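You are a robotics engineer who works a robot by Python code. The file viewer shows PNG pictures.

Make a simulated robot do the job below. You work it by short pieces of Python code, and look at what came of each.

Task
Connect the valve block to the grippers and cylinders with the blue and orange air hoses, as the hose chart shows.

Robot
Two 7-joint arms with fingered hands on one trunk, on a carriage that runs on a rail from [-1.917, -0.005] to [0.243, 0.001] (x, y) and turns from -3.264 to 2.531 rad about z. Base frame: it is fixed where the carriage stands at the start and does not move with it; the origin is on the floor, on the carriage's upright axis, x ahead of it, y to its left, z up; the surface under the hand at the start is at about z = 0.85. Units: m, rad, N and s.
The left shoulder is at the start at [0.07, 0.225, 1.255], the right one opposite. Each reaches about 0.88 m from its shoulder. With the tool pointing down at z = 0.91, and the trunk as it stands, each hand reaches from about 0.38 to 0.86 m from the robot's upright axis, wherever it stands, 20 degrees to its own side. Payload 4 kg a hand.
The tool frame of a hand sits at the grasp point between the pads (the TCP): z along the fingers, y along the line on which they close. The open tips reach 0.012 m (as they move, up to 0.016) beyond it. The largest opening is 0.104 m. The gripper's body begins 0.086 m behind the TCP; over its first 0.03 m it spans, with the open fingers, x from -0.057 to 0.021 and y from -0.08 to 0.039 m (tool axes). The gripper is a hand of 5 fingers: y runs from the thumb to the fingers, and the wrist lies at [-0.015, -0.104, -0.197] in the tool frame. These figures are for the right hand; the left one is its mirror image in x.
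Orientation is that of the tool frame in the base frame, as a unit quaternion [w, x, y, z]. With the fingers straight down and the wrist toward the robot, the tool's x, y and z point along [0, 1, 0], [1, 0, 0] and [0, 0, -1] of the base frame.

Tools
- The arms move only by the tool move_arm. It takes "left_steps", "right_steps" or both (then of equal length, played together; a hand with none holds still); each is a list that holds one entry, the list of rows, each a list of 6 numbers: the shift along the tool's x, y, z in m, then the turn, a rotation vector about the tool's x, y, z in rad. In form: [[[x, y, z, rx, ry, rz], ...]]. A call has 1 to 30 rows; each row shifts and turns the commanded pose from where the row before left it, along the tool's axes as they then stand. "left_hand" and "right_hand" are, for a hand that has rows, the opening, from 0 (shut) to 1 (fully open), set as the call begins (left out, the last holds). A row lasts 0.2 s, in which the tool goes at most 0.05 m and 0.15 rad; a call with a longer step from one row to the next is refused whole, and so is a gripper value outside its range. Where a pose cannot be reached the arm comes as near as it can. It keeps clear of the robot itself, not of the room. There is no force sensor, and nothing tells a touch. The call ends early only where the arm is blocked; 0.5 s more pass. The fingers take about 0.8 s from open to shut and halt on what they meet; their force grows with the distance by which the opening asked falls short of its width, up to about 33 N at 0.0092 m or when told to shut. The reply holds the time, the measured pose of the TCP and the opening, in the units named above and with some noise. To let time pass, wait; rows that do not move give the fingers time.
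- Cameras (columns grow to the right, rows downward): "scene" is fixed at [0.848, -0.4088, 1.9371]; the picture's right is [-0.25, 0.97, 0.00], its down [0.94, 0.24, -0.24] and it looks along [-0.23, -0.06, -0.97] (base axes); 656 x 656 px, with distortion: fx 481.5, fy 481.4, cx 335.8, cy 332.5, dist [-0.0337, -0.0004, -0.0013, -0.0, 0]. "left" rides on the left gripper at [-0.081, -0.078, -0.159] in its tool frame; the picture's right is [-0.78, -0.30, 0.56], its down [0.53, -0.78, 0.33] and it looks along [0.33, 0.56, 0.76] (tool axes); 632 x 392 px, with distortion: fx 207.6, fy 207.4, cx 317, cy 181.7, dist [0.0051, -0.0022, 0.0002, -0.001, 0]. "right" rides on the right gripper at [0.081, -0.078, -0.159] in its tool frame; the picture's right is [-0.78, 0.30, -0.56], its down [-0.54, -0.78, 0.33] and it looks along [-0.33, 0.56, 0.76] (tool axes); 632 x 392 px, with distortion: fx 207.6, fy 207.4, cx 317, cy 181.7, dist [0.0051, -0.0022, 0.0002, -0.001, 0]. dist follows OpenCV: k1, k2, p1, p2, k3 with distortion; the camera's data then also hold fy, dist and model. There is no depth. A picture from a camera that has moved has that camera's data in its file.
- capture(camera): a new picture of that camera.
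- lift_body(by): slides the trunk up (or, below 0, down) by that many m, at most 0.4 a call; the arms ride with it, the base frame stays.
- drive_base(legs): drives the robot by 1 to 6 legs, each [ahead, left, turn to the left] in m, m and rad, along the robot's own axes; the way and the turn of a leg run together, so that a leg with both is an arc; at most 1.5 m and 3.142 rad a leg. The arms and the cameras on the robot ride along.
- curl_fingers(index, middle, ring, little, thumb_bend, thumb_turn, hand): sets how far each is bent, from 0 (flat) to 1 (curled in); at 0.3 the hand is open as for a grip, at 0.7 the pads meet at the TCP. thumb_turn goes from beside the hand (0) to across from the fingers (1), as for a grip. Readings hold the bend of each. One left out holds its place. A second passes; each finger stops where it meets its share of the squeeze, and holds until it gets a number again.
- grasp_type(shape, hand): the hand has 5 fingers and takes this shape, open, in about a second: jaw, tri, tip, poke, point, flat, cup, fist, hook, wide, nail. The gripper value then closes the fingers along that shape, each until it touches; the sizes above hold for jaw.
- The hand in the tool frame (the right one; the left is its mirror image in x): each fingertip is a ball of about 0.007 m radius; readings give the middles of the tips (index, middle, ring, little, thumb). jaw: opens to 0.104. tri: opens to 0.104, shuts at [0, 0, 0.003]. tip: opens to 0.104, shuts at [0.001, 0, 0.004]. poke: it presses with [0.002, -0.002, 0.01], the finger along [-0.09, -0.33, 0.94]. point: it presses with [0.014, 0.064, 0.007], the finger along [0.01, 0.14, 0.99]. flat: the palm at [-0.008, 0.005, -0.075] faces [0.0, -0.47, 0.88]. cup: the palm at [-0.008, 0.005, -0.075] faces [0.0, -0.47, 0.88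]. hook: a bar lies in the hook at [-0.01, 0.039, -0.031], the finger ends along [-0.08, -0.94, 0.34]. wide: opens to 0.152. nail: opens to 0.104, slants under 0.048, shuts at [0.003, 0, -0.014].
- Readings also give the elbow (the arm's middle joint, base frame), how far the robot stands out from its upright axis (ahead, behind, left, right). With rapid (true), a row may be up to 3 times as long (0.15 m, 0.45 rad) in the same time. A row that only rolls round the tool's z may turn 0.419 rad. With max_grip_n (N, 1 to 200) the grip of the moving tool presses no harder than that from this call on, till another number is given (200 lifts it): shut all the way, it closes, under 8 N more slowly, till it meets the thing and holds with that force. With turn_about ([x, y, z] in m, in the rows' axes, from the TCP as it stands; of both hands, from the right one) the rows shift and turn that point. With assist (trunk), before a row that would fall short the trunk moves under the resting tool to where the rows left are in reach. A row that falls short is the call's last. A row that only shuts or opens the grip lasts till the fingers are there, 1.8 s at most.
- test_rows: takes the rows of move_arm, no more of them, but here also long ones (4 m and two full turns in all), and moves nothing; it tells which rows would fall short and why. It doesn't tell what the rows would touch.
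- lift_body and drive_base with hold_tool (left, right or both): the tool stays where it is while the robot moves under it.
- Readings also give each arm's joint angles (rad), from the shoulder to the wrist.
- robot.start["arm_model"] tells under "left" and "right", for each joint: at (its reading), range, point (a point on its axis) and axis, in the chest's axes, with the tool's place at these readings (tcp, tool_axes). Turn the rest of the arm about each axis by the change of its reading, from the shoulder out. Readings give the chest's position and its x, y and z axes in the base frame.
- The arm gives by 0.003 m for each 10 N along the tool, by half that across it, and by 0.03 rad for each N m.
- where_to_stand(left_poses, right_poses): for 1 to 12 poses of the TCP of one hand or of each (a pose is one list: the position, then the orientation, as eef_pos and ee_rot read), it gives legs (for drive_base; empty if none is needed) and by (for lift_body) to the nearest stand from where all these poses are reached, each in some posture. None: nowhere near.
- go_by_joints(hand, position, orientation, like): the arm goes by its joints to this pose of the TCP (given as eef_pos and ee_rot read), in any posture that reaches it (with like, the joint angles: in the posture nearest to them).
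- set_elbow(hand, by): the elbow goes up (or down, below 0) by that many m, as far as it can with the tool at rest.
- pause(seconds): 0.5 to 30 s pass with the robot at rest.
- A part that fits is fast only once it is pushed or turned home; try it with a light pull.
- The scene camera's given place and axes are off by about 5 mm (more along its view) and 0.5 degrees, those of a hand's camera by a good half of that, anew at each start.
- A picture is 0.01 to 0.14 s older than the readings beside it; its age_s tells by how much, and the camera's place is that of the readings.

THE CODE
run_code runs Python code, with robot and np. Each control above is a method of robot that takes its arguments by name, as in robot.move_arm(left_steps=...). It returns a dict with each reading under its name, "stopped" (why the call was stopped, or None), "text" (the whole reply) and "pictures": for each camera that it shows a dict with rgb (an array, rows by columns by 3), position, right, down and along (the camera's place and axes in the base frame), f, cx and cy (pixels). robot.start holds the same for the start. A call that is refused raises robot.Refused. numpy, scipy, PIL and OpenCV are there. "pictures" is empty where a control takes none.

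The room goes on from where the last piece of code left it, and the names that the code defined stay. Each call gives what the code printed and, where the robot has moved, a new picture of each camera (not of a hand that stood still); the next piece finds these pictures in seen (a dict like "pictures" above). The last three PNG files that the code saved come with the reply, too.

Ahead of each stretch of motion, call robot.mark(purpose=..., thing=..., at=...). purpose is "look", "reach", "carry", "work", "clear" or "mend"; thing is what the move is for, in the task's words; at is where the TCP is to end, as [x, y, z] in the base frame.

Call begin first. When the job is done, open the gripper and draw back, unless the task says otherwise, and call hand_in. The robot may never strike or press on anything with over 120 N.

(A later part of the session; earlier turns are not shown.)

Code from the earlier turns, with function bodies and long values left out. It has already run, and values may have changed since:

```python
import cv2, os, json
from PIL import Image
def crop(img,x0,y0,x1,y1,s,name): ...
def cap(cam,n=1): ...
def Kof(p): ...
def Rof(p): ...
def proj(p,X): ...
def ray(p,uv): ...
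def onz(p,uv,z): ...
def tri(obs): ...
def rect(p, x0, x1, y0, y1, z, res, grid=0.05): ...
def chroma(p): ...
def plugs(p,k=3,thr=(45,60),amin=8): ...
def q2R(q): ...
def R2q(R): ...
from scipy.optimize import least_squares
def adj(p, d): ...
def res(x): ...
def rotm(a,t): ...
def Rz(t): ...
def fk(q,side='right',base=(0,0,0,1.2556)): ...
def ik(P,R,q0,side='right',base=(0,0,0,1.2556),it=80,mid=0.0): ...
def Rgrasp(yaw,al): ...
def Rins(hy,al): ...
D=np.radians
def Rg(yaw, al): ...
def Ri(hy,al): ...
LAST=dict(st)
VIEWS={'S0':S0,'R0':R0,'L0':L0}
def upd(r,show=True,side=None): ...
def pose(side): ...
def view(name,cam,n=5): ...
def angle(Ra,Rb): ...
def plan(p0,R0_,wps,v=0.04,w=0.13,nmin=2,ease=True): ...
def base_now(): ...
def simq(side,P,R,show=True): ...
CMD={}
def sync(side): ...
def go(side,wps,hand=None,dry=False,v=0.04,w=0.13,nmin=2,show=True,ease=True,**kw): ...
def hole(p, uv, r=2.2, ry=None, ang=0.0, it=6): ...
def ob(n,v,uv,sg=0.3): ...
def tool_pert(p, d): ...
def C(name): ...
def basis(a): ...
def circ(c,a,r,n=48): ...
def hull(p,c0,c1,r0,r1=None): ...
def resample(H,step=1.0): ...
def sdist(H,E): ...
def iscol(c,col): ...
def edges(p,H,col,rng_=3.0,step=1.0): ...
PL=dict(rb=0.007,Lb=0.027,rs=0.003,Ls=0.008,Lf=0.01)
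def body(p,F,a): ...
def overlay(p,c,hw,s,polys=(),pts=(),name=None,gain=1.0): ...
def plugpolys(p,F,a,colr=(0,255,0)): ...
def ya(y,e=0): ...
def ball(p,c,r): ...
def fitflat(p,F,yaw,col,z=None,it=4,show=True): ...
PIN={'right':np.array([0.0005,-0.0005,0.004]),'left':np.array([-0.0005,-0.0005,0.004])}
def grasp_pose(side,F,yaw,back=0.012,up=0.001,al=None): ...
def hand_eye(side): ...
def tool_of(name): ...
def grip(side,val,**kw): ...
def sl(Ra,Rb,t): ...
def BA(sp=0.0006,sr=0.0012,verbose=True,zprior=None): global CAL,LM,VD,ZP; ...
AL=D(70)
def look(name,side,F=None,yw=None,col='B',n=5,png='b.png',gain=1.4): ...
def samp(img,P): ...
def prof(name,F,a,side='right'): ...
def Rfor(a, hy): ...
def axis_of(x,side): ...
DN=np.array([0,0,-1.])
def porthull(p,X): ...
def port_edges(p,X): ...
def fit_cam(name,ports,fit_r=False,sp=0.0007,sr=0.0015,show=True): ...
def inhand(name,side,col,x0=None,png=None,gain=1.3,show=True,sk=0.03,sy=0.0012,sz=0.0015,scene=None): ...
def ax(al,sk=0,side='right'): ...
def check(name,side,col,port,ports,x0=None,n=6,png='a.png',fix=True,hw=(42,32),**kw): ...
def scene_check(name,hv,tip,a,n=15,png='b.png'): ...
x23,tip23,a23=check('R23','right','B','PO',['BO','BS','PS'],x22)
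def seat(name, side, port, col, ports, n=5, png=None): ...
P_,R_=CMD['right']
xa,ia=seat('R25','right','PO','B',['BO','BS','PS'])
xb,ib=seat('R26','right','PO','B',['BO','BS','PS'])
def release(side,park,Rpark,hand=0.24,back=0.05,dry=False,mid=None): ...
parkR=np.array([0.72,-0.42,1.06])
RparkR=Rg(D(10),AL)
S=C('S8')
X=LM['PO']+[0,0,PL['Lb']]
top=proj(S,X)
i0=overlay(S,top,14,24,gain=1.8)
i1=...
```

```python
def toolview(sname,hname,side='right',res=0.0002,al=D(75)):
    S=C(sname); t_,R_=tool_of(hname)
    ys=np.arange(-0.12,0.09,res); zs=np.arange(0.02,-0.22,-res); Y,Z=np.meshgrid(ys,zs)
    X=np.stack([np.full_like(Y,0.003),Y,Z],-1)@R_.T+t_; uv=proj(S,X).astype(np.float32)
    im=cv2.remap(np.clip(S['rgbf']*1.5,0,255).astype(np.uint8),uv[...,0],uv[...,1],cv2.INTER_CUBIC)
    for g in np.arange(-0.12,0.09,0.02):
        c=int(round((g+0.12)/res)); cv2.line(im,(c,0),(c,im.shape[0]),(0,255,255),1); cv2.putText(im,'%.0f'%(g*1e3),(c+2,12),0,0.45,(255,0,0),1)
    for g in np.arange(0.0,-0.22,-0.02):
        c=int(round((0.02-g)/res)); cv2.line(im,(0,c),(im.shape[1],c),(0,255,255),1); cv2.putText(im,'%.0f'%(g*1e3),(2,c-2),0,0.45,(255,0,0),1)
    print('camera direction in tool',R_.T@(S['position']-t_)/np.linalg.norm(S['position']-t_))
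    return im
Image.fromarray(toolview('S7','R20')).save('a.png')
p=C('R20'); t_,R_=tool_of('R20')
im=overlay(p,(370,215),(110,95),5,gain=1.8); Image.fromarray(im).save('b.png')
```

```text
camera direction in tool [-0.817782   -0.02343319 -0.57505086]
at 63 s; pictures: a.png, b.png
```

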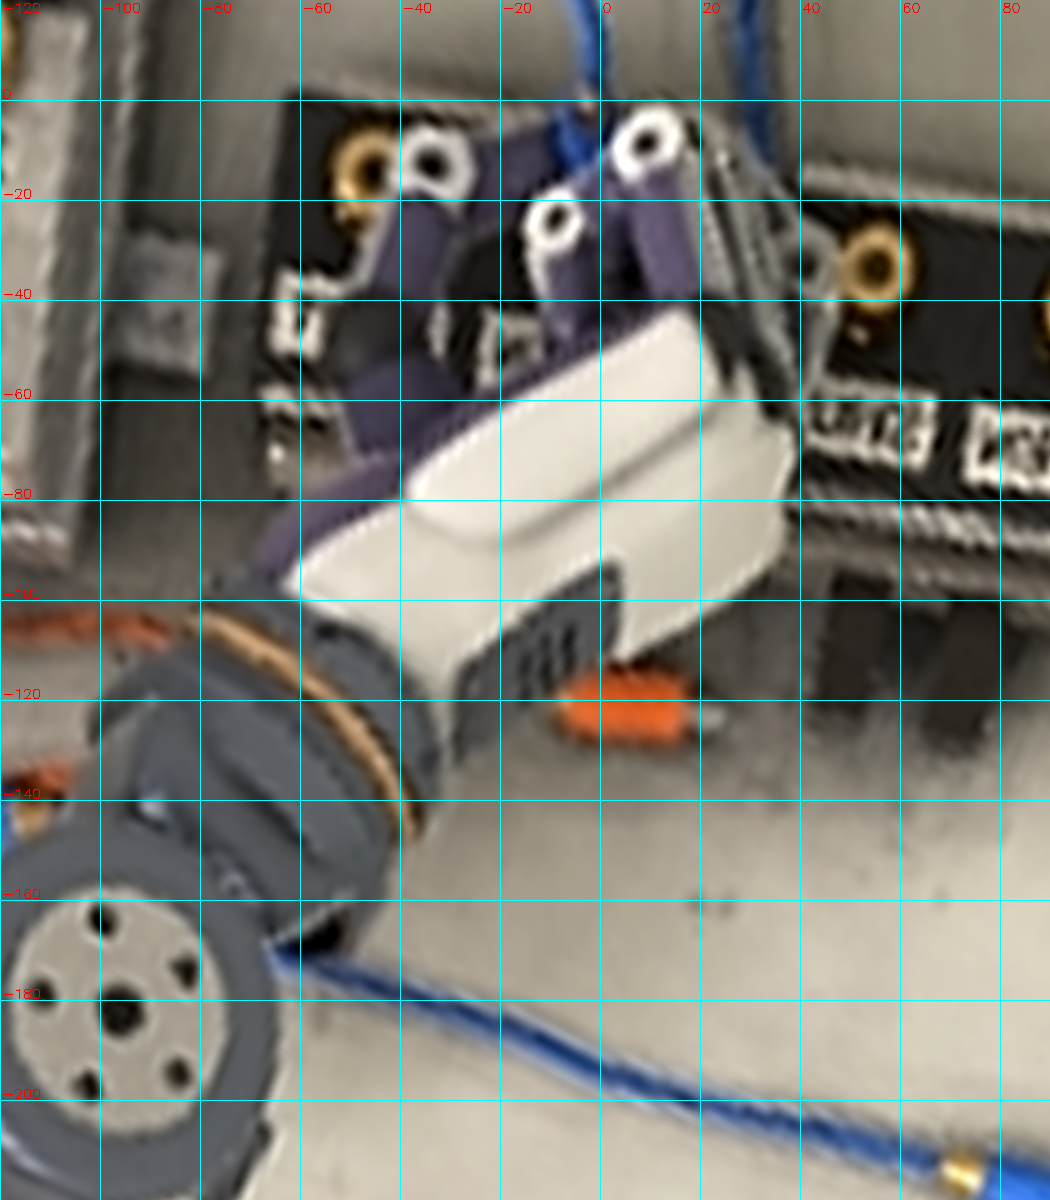

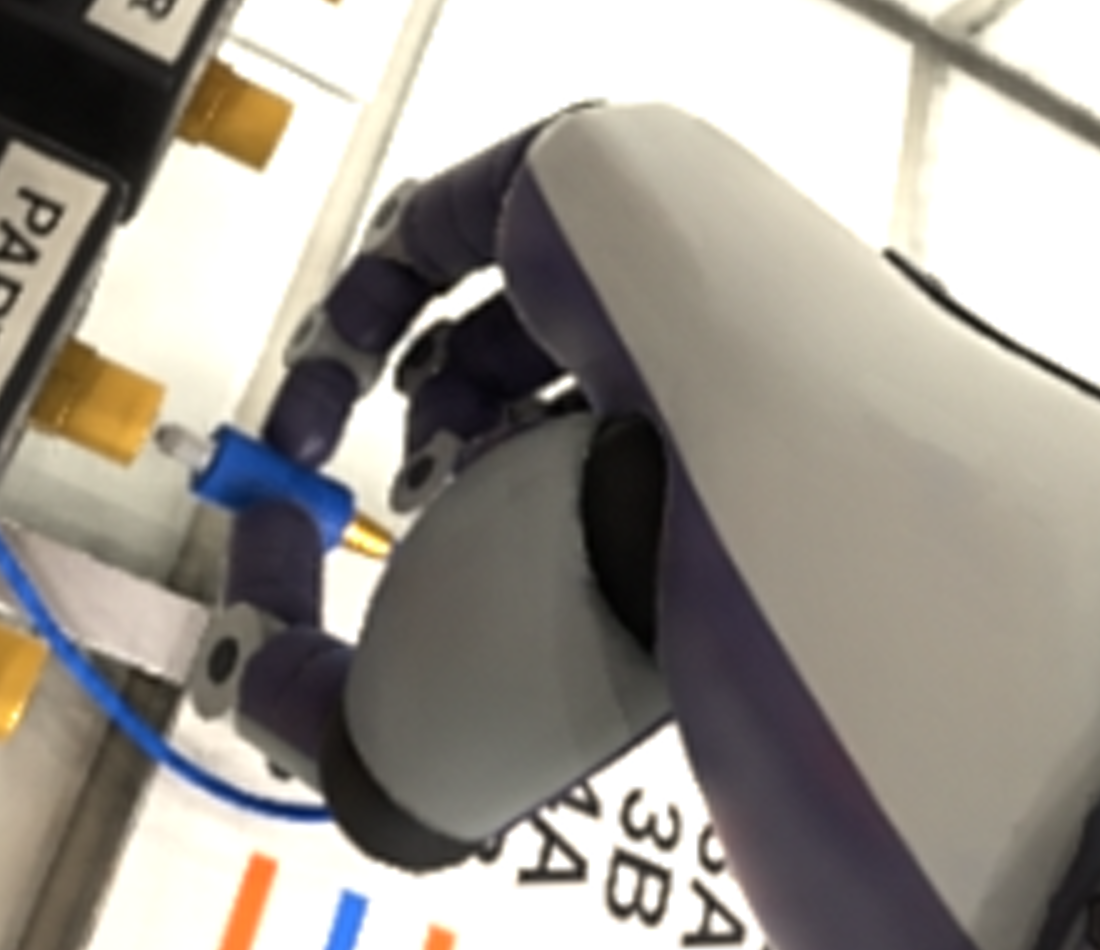

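```python
HE={'right':hand_eye('right'),'left':hand_eye('left')}
NV={'right':30,'left':10,'scene':10}
def nv(cam):
    NV[cam]+=1; return {'right':'R','left':'L','scene':'S'}[cam]+str(NV[cam])
def find(sname,c,yaw,col,z=None):
    z=ZP if z is None else z
    F,y,E=fitflat(C(sname),np.r_[c[0],c[1],z]+PL['Lb']/2*ya(yaw),yaw,col,it=6); print('scene: centre',(F-PL['Lb']/2*ya(y)).round(4),'yaw %.1f'%np.degrees(y),len(E)); return F,y
G={}
def refit(side,png='b.png',n=4):
    nm=nv(side); G['F'],G['yaw']=look(nm,side,G['F'],G['yaw'],G['col'],n=n,png=png); G['view']=nm; return nm
AL=D(55); PIN['right']=np.array([0.001,-0.0005,0.004]); PIN['left']=np.array([-0.001,-0.0005,0.004])
F,yw=find('S8',(0.815,-0.532),0,'O'); G.update(F=F,yaw=yw,col='O')
Pg,Rgp=grasp_pose('right',F,yw,back=0.0135)
robot.mark(purpose='reach',thing='orange hose for 4B, valve end',at=Pg.round(3).tolist())
r=upd(robot.grasp_type(shape='tip',hand='right'),show=False)
sync('right')
wp=[(Pg+[-0.005,0.005,0.07],Rgp),(Pg+[0,0,0.022],Rgp)]
go('right',wp,dry=True)
r=go('right',wp,hand=0.26)
refit('right');
```

```text
scene: centre [ 0.8151 -0.5319  0.8582] yaw 0.6 36
8 rows
sim q [ 0.29  1.52 -0.7   1.83  0.47 -1.18  2.61] margin 0.27 err 0.0000 min elbow z 1.161
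every row is in reach
right fingertips at the last pose, as now bent (base frame): [[0.813, -0.589, 0.883], [0.777, -0.528, 0.918], [0.759, -0.525, 0.916], [0.745, -0.524, 0.914], [0.813, -0.472, 0.884]]
right t 65.6 pos [ 0.8113 -0.5305  0.8863] err mm [0.1 1.9 2.4] rot err [0.0002 0.0059 0.0018] gap 0.0245 elbow [0.4121, -0.5437, 1.1588] q [0.28, 1.52, -0.69, 1.84, 0.48, -1.18, 2.6]
tool [ 0.8112 -0.531   0.8857] vs cmd mm [-0.   1.4  1.7] rot [0.0027 0.0063 0.0001] tips [[0.8135, -0.5519, 0.8819], [0.8125, -0.5102, 0.8831]]
F [ 0.8274 -0.5312  0.8582] yaw 0.1 centre in tool [-12.8   0.3  24.5]
at 66 s; pictures: scene, right, b.png
```

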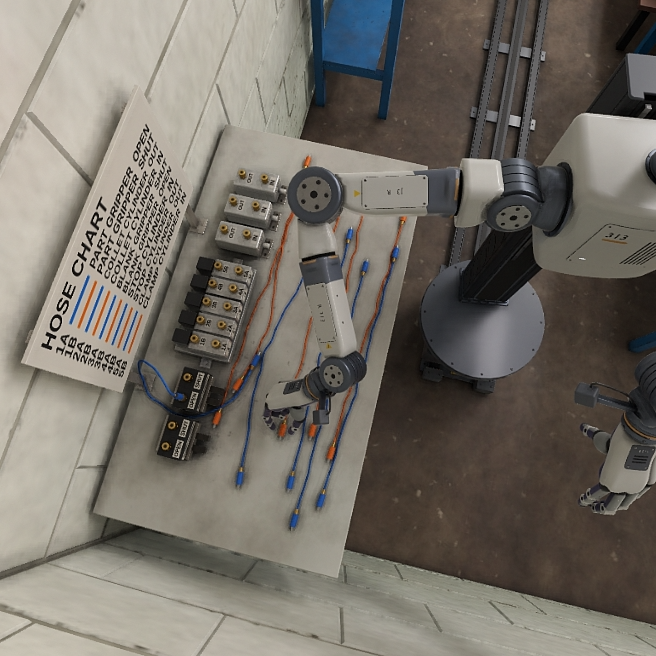

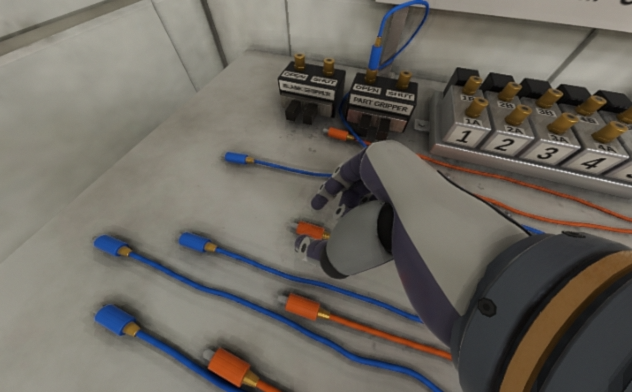

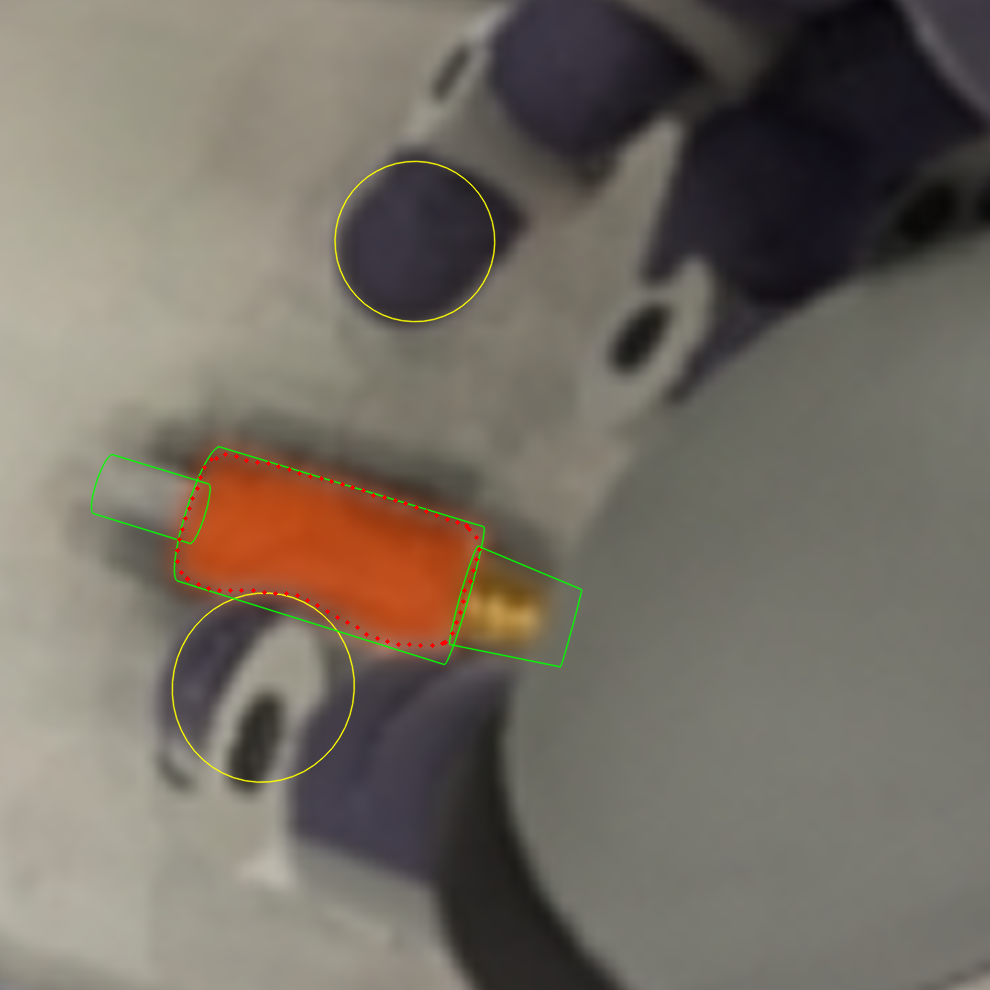

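```python
def descend_close(side,up=-0.003,back=0.0135,force=12,via=None):
    CMD[side]=tool_of(G['view'])
    Pg,Rgp=grasp_pose(side,G['F'],G['yaw'],back=back,up=up)
    r=go(side,(via or [(Pg+[0,0,0.012],Rgp)])+[(Pg,Rgp)],v=0.012)
    r=grip(side,0.0,max_grip_n=force)
    return refit(side)
nm=descend_close('right')
```

```text
right t 66.7 pos [ 0.8114 -0.5315  0.8615] err mm [0.6 0.3 3.6] rot err [ 0.0013 -0.0067  0.    ] gap 0.0263 elbow [0.4155, -0.5433, 1.143] q [0.25, 1.47, -0.7, 1.8, 0.42, -1.17, 2.65]
t 67.5 gap 0.0083 tips [[0.0017, 0.0132, 0.0045], [0.0005, -0.0149, 0.0037]] pos [0.8113, -0.5324, 0.8614]
tool [ 0.8117 -0.5328  0.8632] vs cmd mm [ 1.  -1.   5.3] rot [ 0.0015 -0.0083 -0.0011] tips [[0.8157, -0.546, 0.8605], [0.8143, -0.5179, 0.8605]]
F [ 0.8287 -0.5311  0.8582] yaw 0.7 centre in tool [ 0.5 -1.5  6.6]
at 68 s; pictures: scene, right, b.png
```

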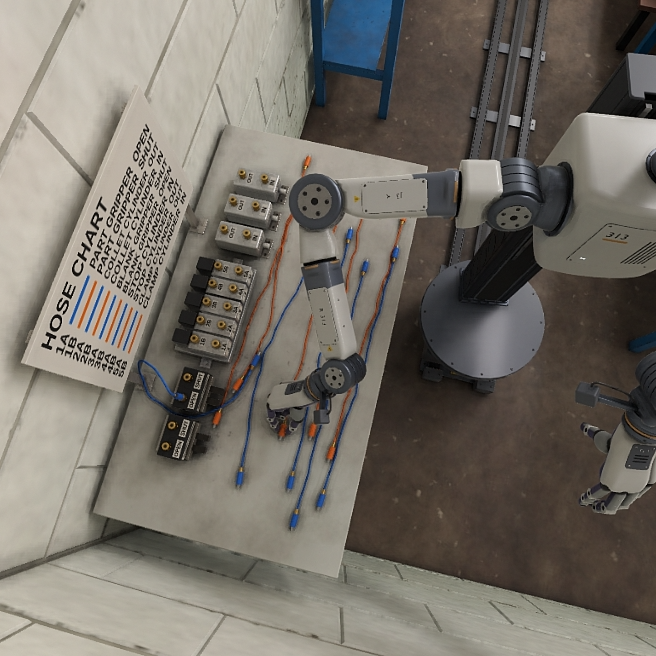

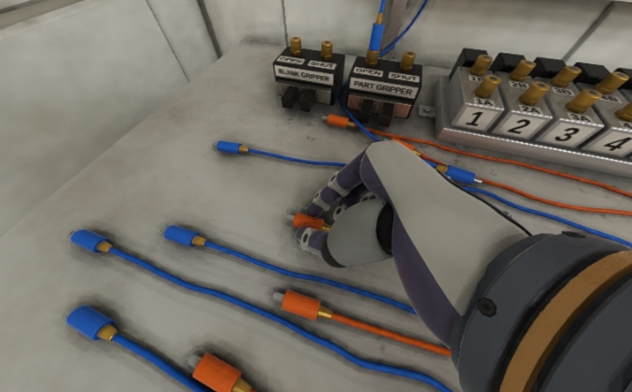

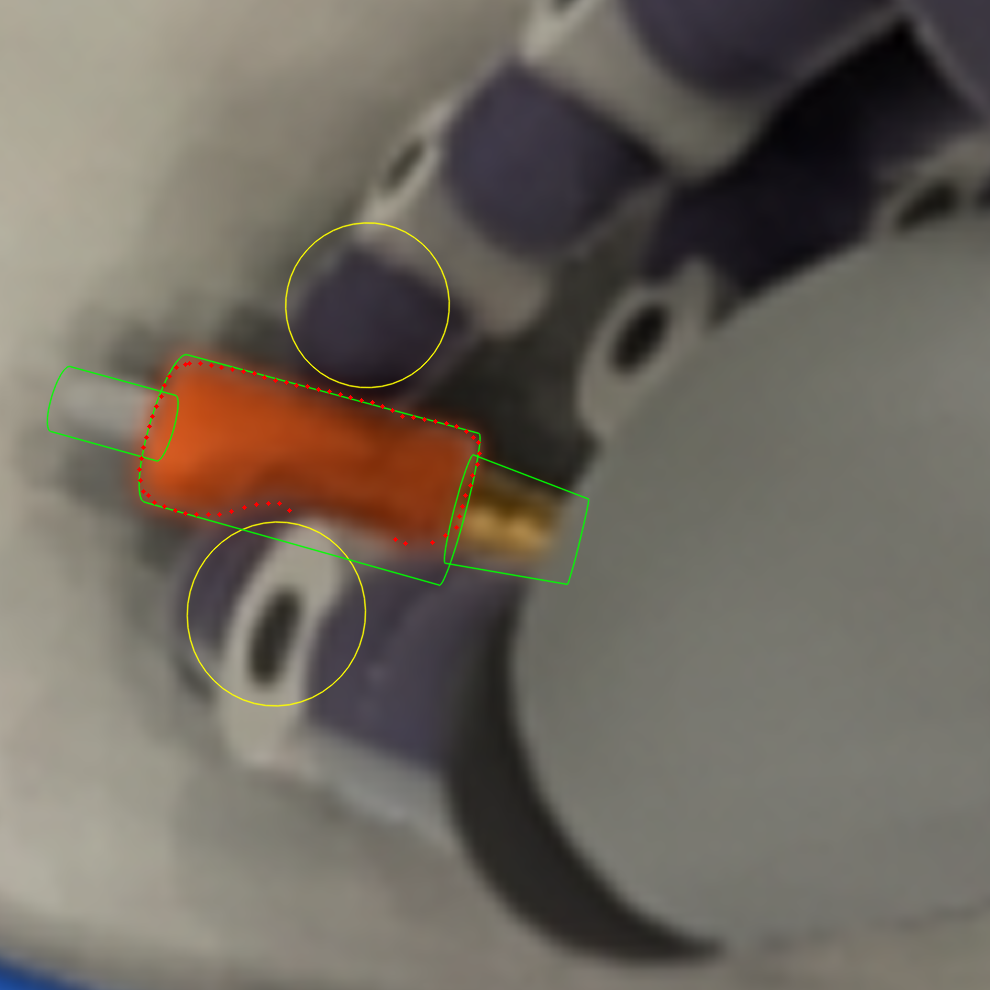

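```python
robot.mark(purpose='carry',thing='orange hose 4B - STOP CYLINDER OUT, valve end',at=(LM['4B']+[0,0,0.03]).round(3).tolist())
P0,Rg0=CMD['right']
r=go('right',[(P0+[0,0,0.004],Rg0),(P0+[0,0,0.025],Rg0)],v=0.008,hand=0.0,max_grip_n=25)
n0=G['view']; nm=nv('right'); view(nm,'right',5)
xa,_,_,ia=inhand(n0,'right','O',np.r_[0.0005,-0.0015,0.0066,AL,0],sz=0.003); xb,_,_,ib=inhand(nm,'right','O',xa,sz=0.003); print(LAST['right_finger_gap'])
Image.fromarray(np.hstack([ia,ib])).save('a.png')
```

```text
right t 69.8 pos [ 0.8115 -0.5316  0.8836] err mm [0.7 0.2 0.7] rot err [ 0.0045 -0.0067  0.0031] gap 0.0042 elbow [0.4158, -0.5416, 1.1592] q [0.27, 1.52, -0.68, 1.84, 0.47, -1.18, 2.62]
R32 centre [0.6 0.3 8.8] alpha 56.7 skew -4.6 bias -1.03 tip [19.2 -1.4 20.9] tips [[1.7, 13.2, 4.5], [0.5, -14.9, 3.7]] axis [0.996 0.081 0.038] cost 66
R33 centre [-1.1 -1.1  9.2] alpha 50.2 skew -0.1 bias -0.38 tip [16.  -1.2 23.4] tips [[1.6, 9.6, 3.7], [1.4, -11.5, 3.3]] axis [ 0.997  0.005 -0.079] cost 11
0.0042
at 70 s; pictures: scene, right, a.png
```

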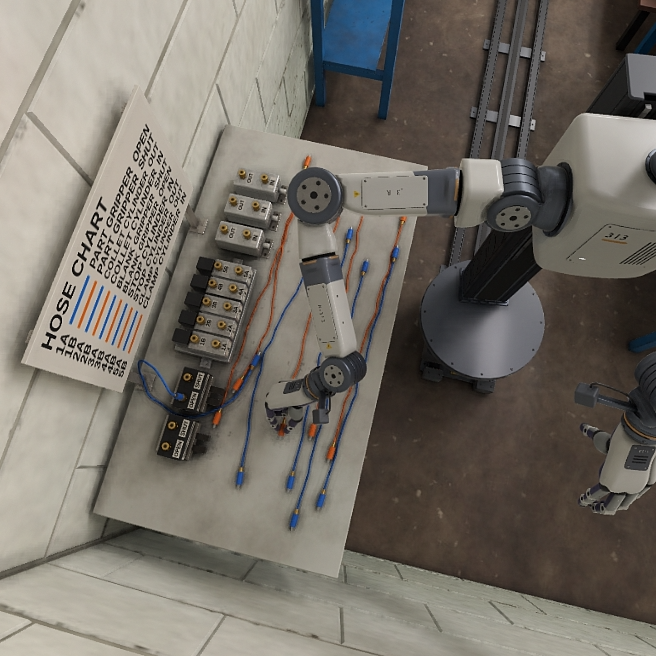

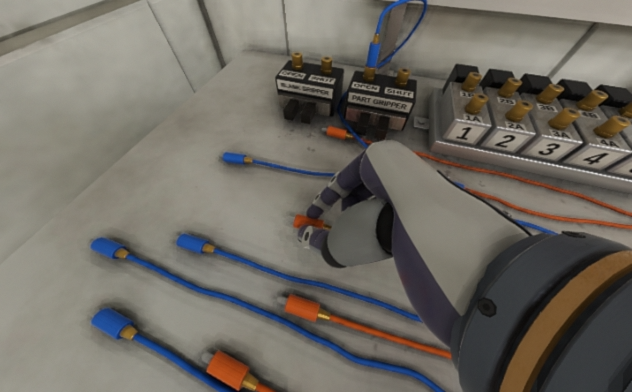

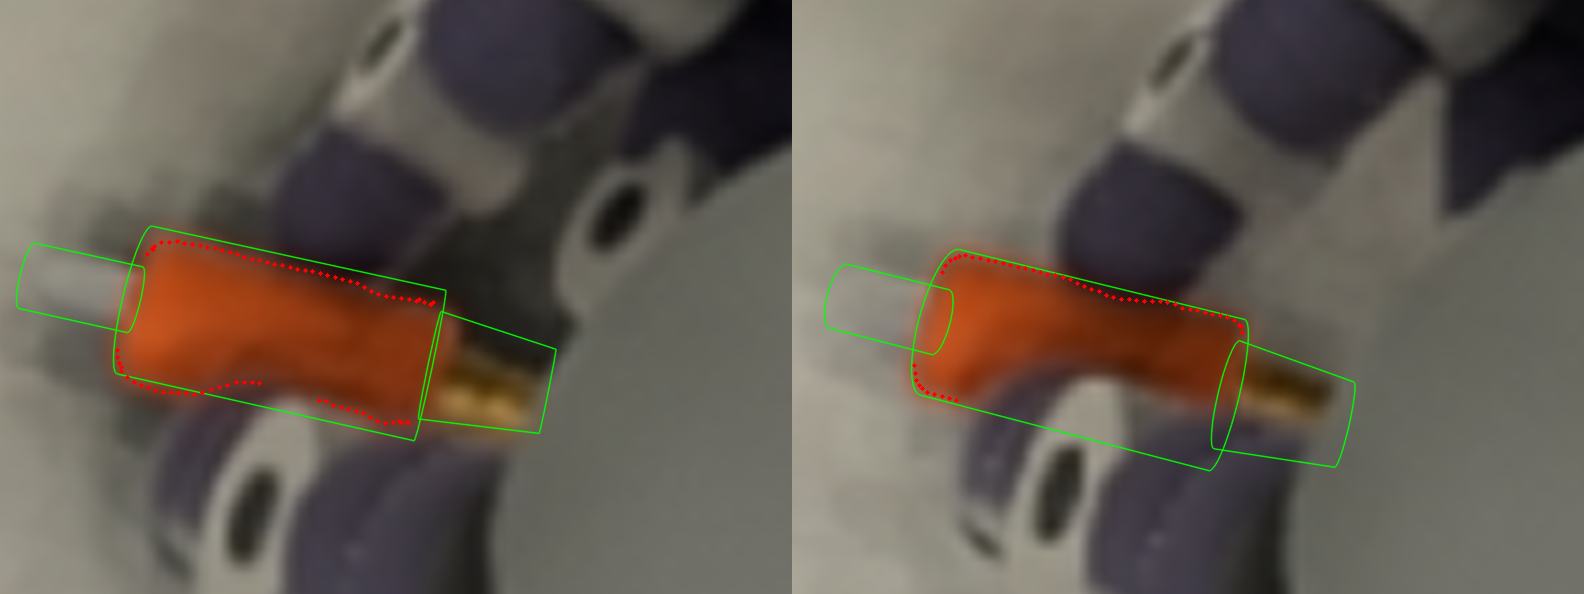

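```python
robot.mark(purpose='mend',thing='orange hose for 4B, valve end (grip anew with the nail pinch)',at=[0.817,-0.532,0.845])
r=go('right',[(P0+[0,0,0.008],Rg0)],v=0.01)
AL=D(70); PIN['right']=np.array([0.0025,-0.001,-0.014]); PIN['left']=np.array([-0.0025,-0.001,-0.014])
Pg,Rgp=grasp_pose('right',G['F'],G['yaw'],back=0.0135)
rows,P,R=plan(*CMD['right'],[(P0+[0,0,0.02],Rg0),(Pg+[0,0,0.04],Rgp)],0.02,0.1)
r=upd(robot.move_arm(right_steps=[[[0.]*6]+rows],right_hand=0.26),show=False); CMD['right']=(P[-1],R[-1])
r=upd(robot.grasp_type(shape='nail',hand='right'),show=False)
r=go('right',[(Pg+[0,0,0.022],Rgp)],hand=0.24,nmin=3)
refit('right');
```

```text
right t 70.8 pos [ 0.8116 -0.5327  0.8652] err mm [ 0.8 -0.9 -0.7] rot err [ 0.0038 -0.0067 -0.0013] gap 0.0042 elbow [0.4156, -0.5419, 1.1486] q [0.26, 1.48, -0.7, 1.81, 0.43, -1.17, 2.64]
right t 75.2 pos [ 0.8164 -0.5331  0.8662] err mm [-1.3 -0.8 -1. ] rot err [ 0.0026 -0.0026 -0.0035] gap 0.0364 elbow [0.4372, -0.5303, 1.1122] q [0.41, 1.35, -0.64, 1.68, 0.61, -1.4, 2.21]
tool [ 0.8161 -0.5336  0.8659] vs cmd mm [-1.6 -1.4 -1.3] rot [ 0.0023  0.0002 -0.005 ] tips [[0.8131, -0.5555, 0.8792], [0.8128, -0.5096, 0.8807]]
F [ 0.8282 -0.5307  0.8582] yaw 2.2 centre in tool [-3.2 -2.4  7. ]
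at 75 s; pictures: scene, right, b.png
```

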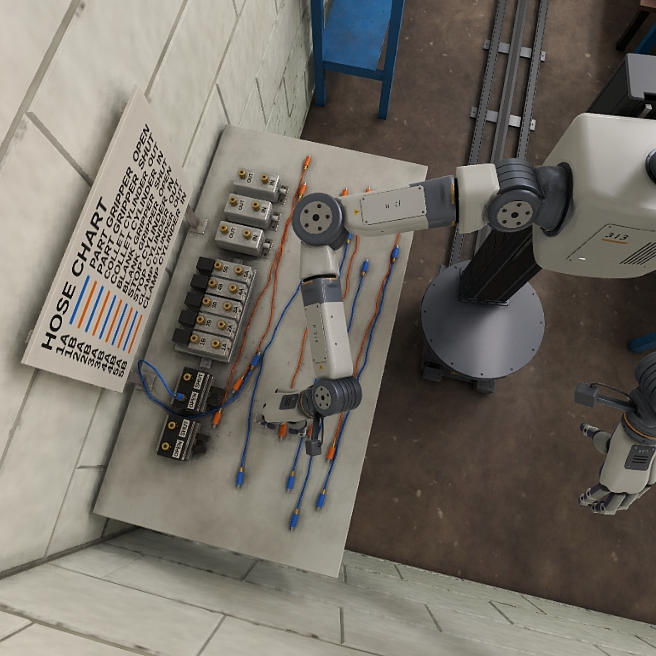

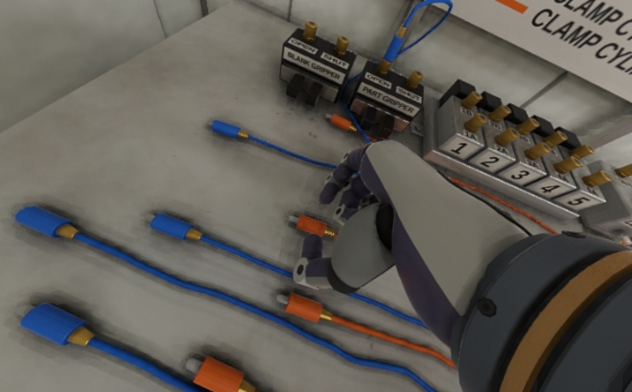

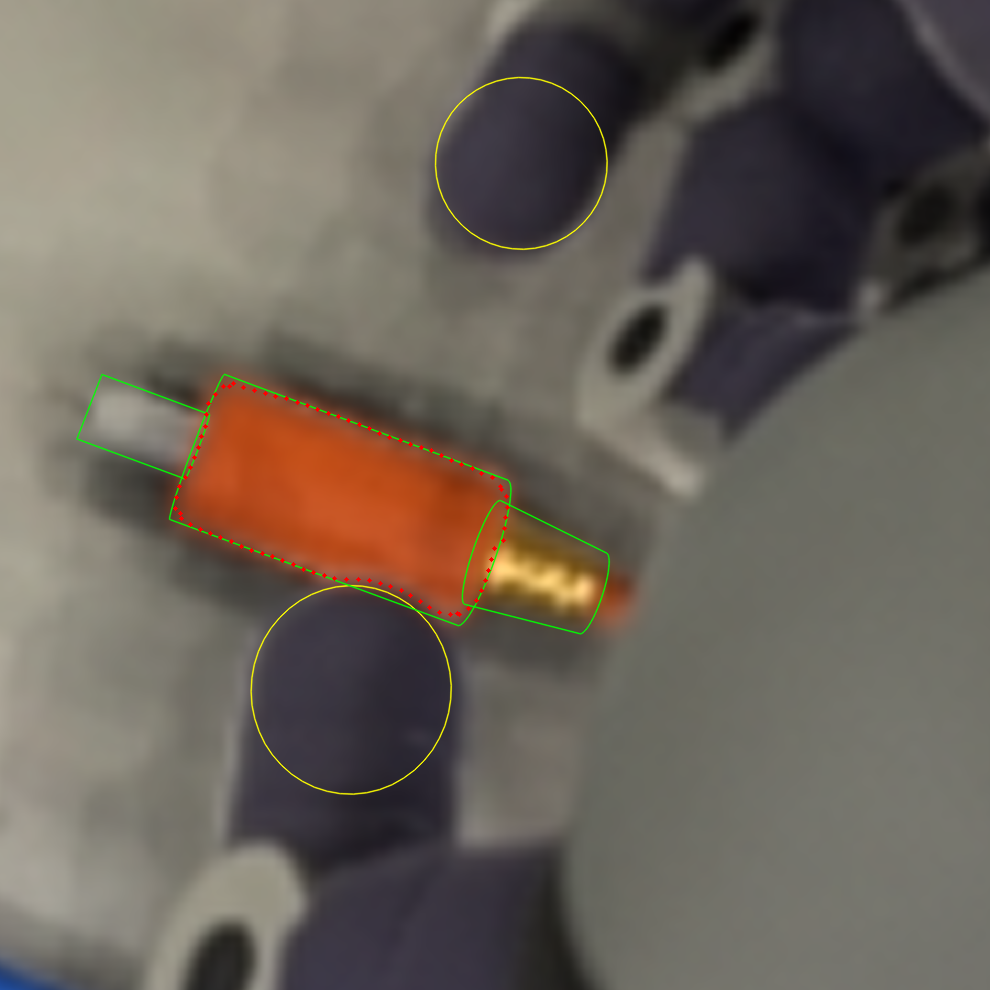

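```python
def descend_close(side,up=-0.002,back=0.0135,force=12,via=None,hand=0.2,dy=0.0):
    CMD[side]=tool_of(G['view'])
    Pg,Rgp=grasp_pose(side,G['F'],G['yaw'],back=back,up=up); Pg=Pg+dy*Rgp[:,1]
    r=go(side,(via or [(Pg+[0,0,0.012],Rgp)])+[(Pg,Rgp)],v=0.012,hand=hand)
    r=grip(side,0.0,max_grip_n=force)
    return refit(side)
nm=descend_close('right',dy=0.001)
```

```text
right t 76.5 pos [ 0.8183 -0.5297  0.8438] err mm [1.1 3.5 1.6] rot err [-0.0072 -0.0031  0.0035] gap 0.0217 elbow [0.4353, -0.5269, 1.1016] q [0.38, 1.32, -0.66, 1.66, 0.56, -1.34, 2.21]
t 77.9 gap 0.0081 tips [[0.0036, 0.0106, -0.0136], [0.0026, -0.0126, -0.0159]] pos [0.8179, -0.5298, 0.8434]
tool [ 0.819  -0.5311  0.8444] vs cmd mm [1.8 2.1 2.2] rot [-0.0054 -0.0026  0.0035] tips [[0.8181, -0.5416, 0.8585], [0.8154, -0.5185, 0.8602]]
F [ 0.8287 -0.5286  0.8582] yaw 3.4 centre in tool [  2.   -1.7 -13.9]
at 78 s; pictures: scene, right, b.png
```

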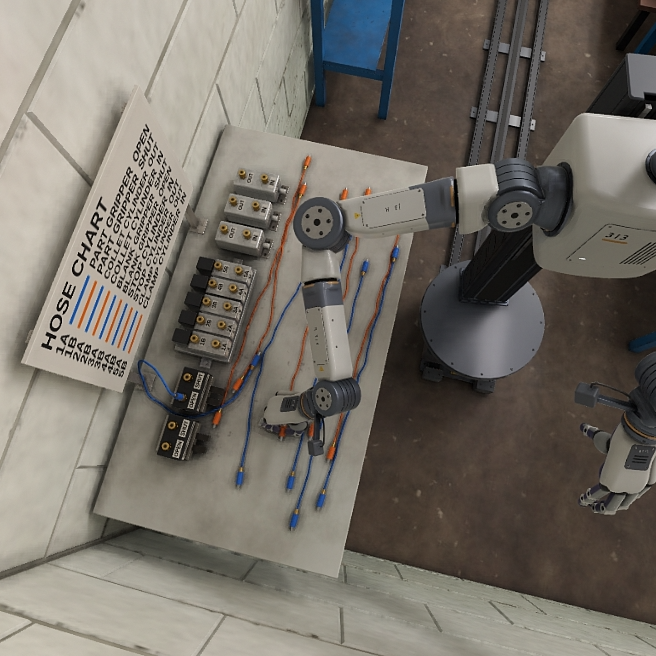

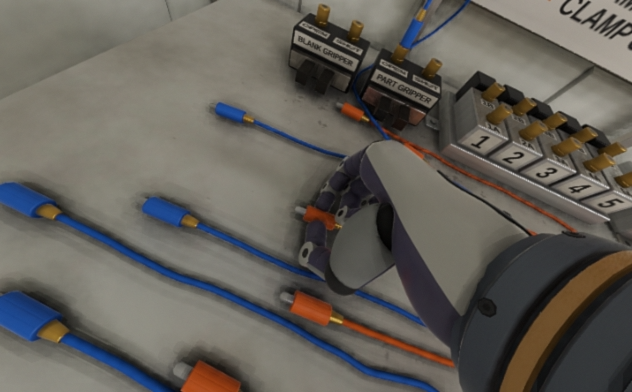

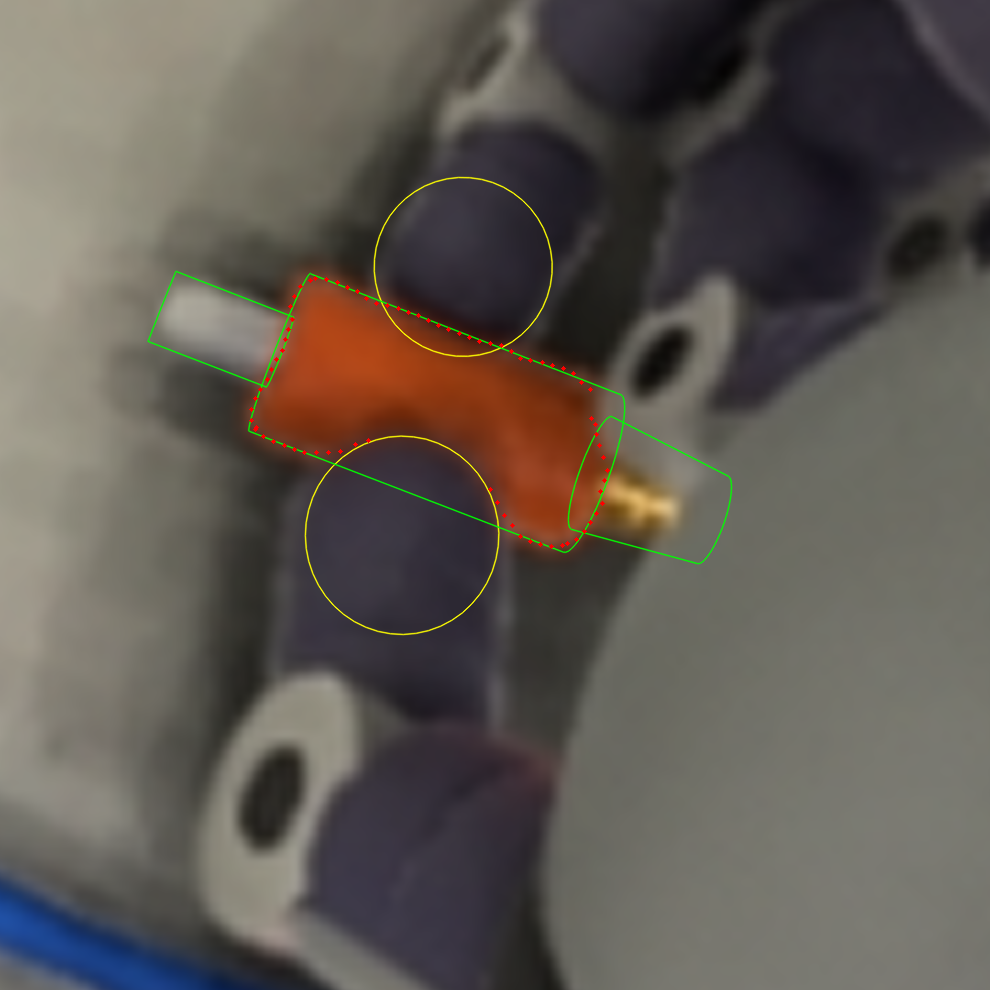

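```python
def nominal_tip(side,al=77):
    mid=np.array(LAST[side+'_fingertips'])[[0,4]].mean(0); return mid+[0,0,0.002]+ax(al,0,side)*(PL['Lb']/2+PL['Ls'])
def carry(side,port,hy,mids,height=0.015,dry=False,force=28,alh=74,v=0.035,w=0.12):
    P0,R0_=CMD[side]; Rd=Rfor(ax(alh,0,side),D(hy)); Pt=LM[port]+[0,0,height]-Rd@nominal_tip(side)
    wp=[(P0+[0,0,0.025],R0_)]+[(np.array(m[:3],float),sl(R0_,Rd,m[3]) if np.isscalar(m[3]) else m[3]) for m in mids]+[(Pt+[0,0,0.02],Rd),(Pt,Rd)]
    G.update(port=port,hy=hy,Rd=Rd)
    if dry: return go(side,wp,dry=True,v=v,w=w)
    return go(side,wp,v=v,w=w,hand=0.0,max_grip_n=force)
def inhand(name,side,col,x0=None,png=None,gain=1.3,show=True,sk=0.03,sy=0.001,sz=0.0015,scene=None):
    p=C(name); t_,R_=tool_of(name); sg=1 if side=='right' else -1; tp=p['tips'][[0,4]]; mid=tp.mean(0)
    pri=np.r_[mid[0],mid[1],mid[2]+0.0015]
    def Fa(x):
        a=axis_of(x,side); return x[:3]+a*PL['Lb']/2,a
    def f(x):
        F,a=Fa(x); return body(p,R_@F+t_,R_@a)
    x=np.r_[pri,D(77),0,-0.3] if x0 is None else np.r_[x0[:5],-0.3]
    for i in range(6):
        E,O=edges(p,f(x),col,rng_=5 if i<3 else 2.5,step=0.7)
        if len(E)<8: print('no plug seen'); s=None; break
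        F,a=Fa(x); pp=plugpolys(p,R_@F+t_,R_@a)
        keep=(sdist(pp[1][0],E)>1.0)&(sdist(ball(p,R_@tp[1]+t_,0.008),E)>1.0)
        if a@(R_.T@(p['position']-t_)-F+a*PL['Lb'])<0: keep&=sdist(pp[2][0],E)>0.5
        E=E[keep]; sc=(1.5,1.0,0.6,0.4,0.35,0.35)[i]
        def res(x):
            d=(sdist(f(x),E)-x[5])/sc
            r=[np.sign(d)*np.sqrt(2*np.log1p(d**2/2))*sc/0.45,(x[:3]-pri)/[0.005,sy,sz],[(x[3]-D(78))/0.2,x[4]/sk,(x[5]+0.3)/0.12]]
            if scene is not None:
                F,a=Fa(x); r.append((proj(scene[0],R_@(F-a*(PL['Lb']+PL['Lf']))+t_)-scene[1])/0.4)
            return np.concatenate(r)
        s=least_squares(res,x,x_scale=[1e-3]*3+[.05,.05,.3]); x=s.x
    F,a=Fa(x); tip=F+a*PL['Ls']
    if show: print(name,'centre',(x[:3]*1e3).round(1),'alpha %.1f skew %.1f bias %.2f'%(*np.degrees(x[3:5]),x[5]),'tip',(tip*1e3).round(1),'tips',(tp*1e3).round(1).tolist(),'axis',(R_@a).round(3),'cost %.0f'%(s.cost if s else -1))
    im=overlay(p,(318 if side=='right' else 316,218),(36,27),11,plugpolys(p,R_@F+t_,R_@a),[(E,(255,0,0))],name=png,gain=gain)
    return x,tip,a,im
robot.mark(purpose='carry',thing='orange hose 4B - STOP CYLINDER OUT, valve end',at=(LM['4B']+[0,0,0.03]).round(3).tolist())
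mids=[(0.76,-0.58,0.98,0.35),(0.63,-0.71,1.02,0.85)]
carry('right','4B',-100,mids,dry=True)
r=carry('right','4B',-100,mids)
nm=nv('right'); view(nm,'right',6); G['view']=nm
crop(VIEWS[nm]['rgb'],0,0,632,392,2.4,'c.png')
x,tip,a,im=inhand(nm,'right','O',png='a.png')
```

```text
21 rows
sim q [ 0.36  2.05 -1.53  1.9  -0.23 -1.09  1.38] margin 0.39 err 0.0000 min elbow z 1.112
every row is in reach
right fingertips at the last pose, as now bent (base frame): [[0.553, -0.764, 0.958], [0.545, -0.727, 0.979], [0.542, -0.725, 0.997], [0.541, -0.722, 1.009], [0.53, -0.758, 0.958]]
right t 82.5 pos [ 0.5396 -0.777   0.958 ] err mm [0.7 0.3 1.2] rot err [-0.0059 -0.0053 -0.0002] gap 0.0066 elbow [0.3372, -0.5299, 1.3161] q [0.36, 2.05, -1.53, 1.9, -0.24, -1.1, 1.39]
R36 centre [  1.7  -1.6 -12.3] alpha 74.1 skew -1.8 bias -0.41 tip [23.1 -2.3 -6.2] tips [[4.5, 8.1, -13.6], [2.6, -12.6, -15.9]] axis [-0.024  0.004 -1.   ] cost 15
at 83 s; pictures: scene, right, c.png, a.png
```

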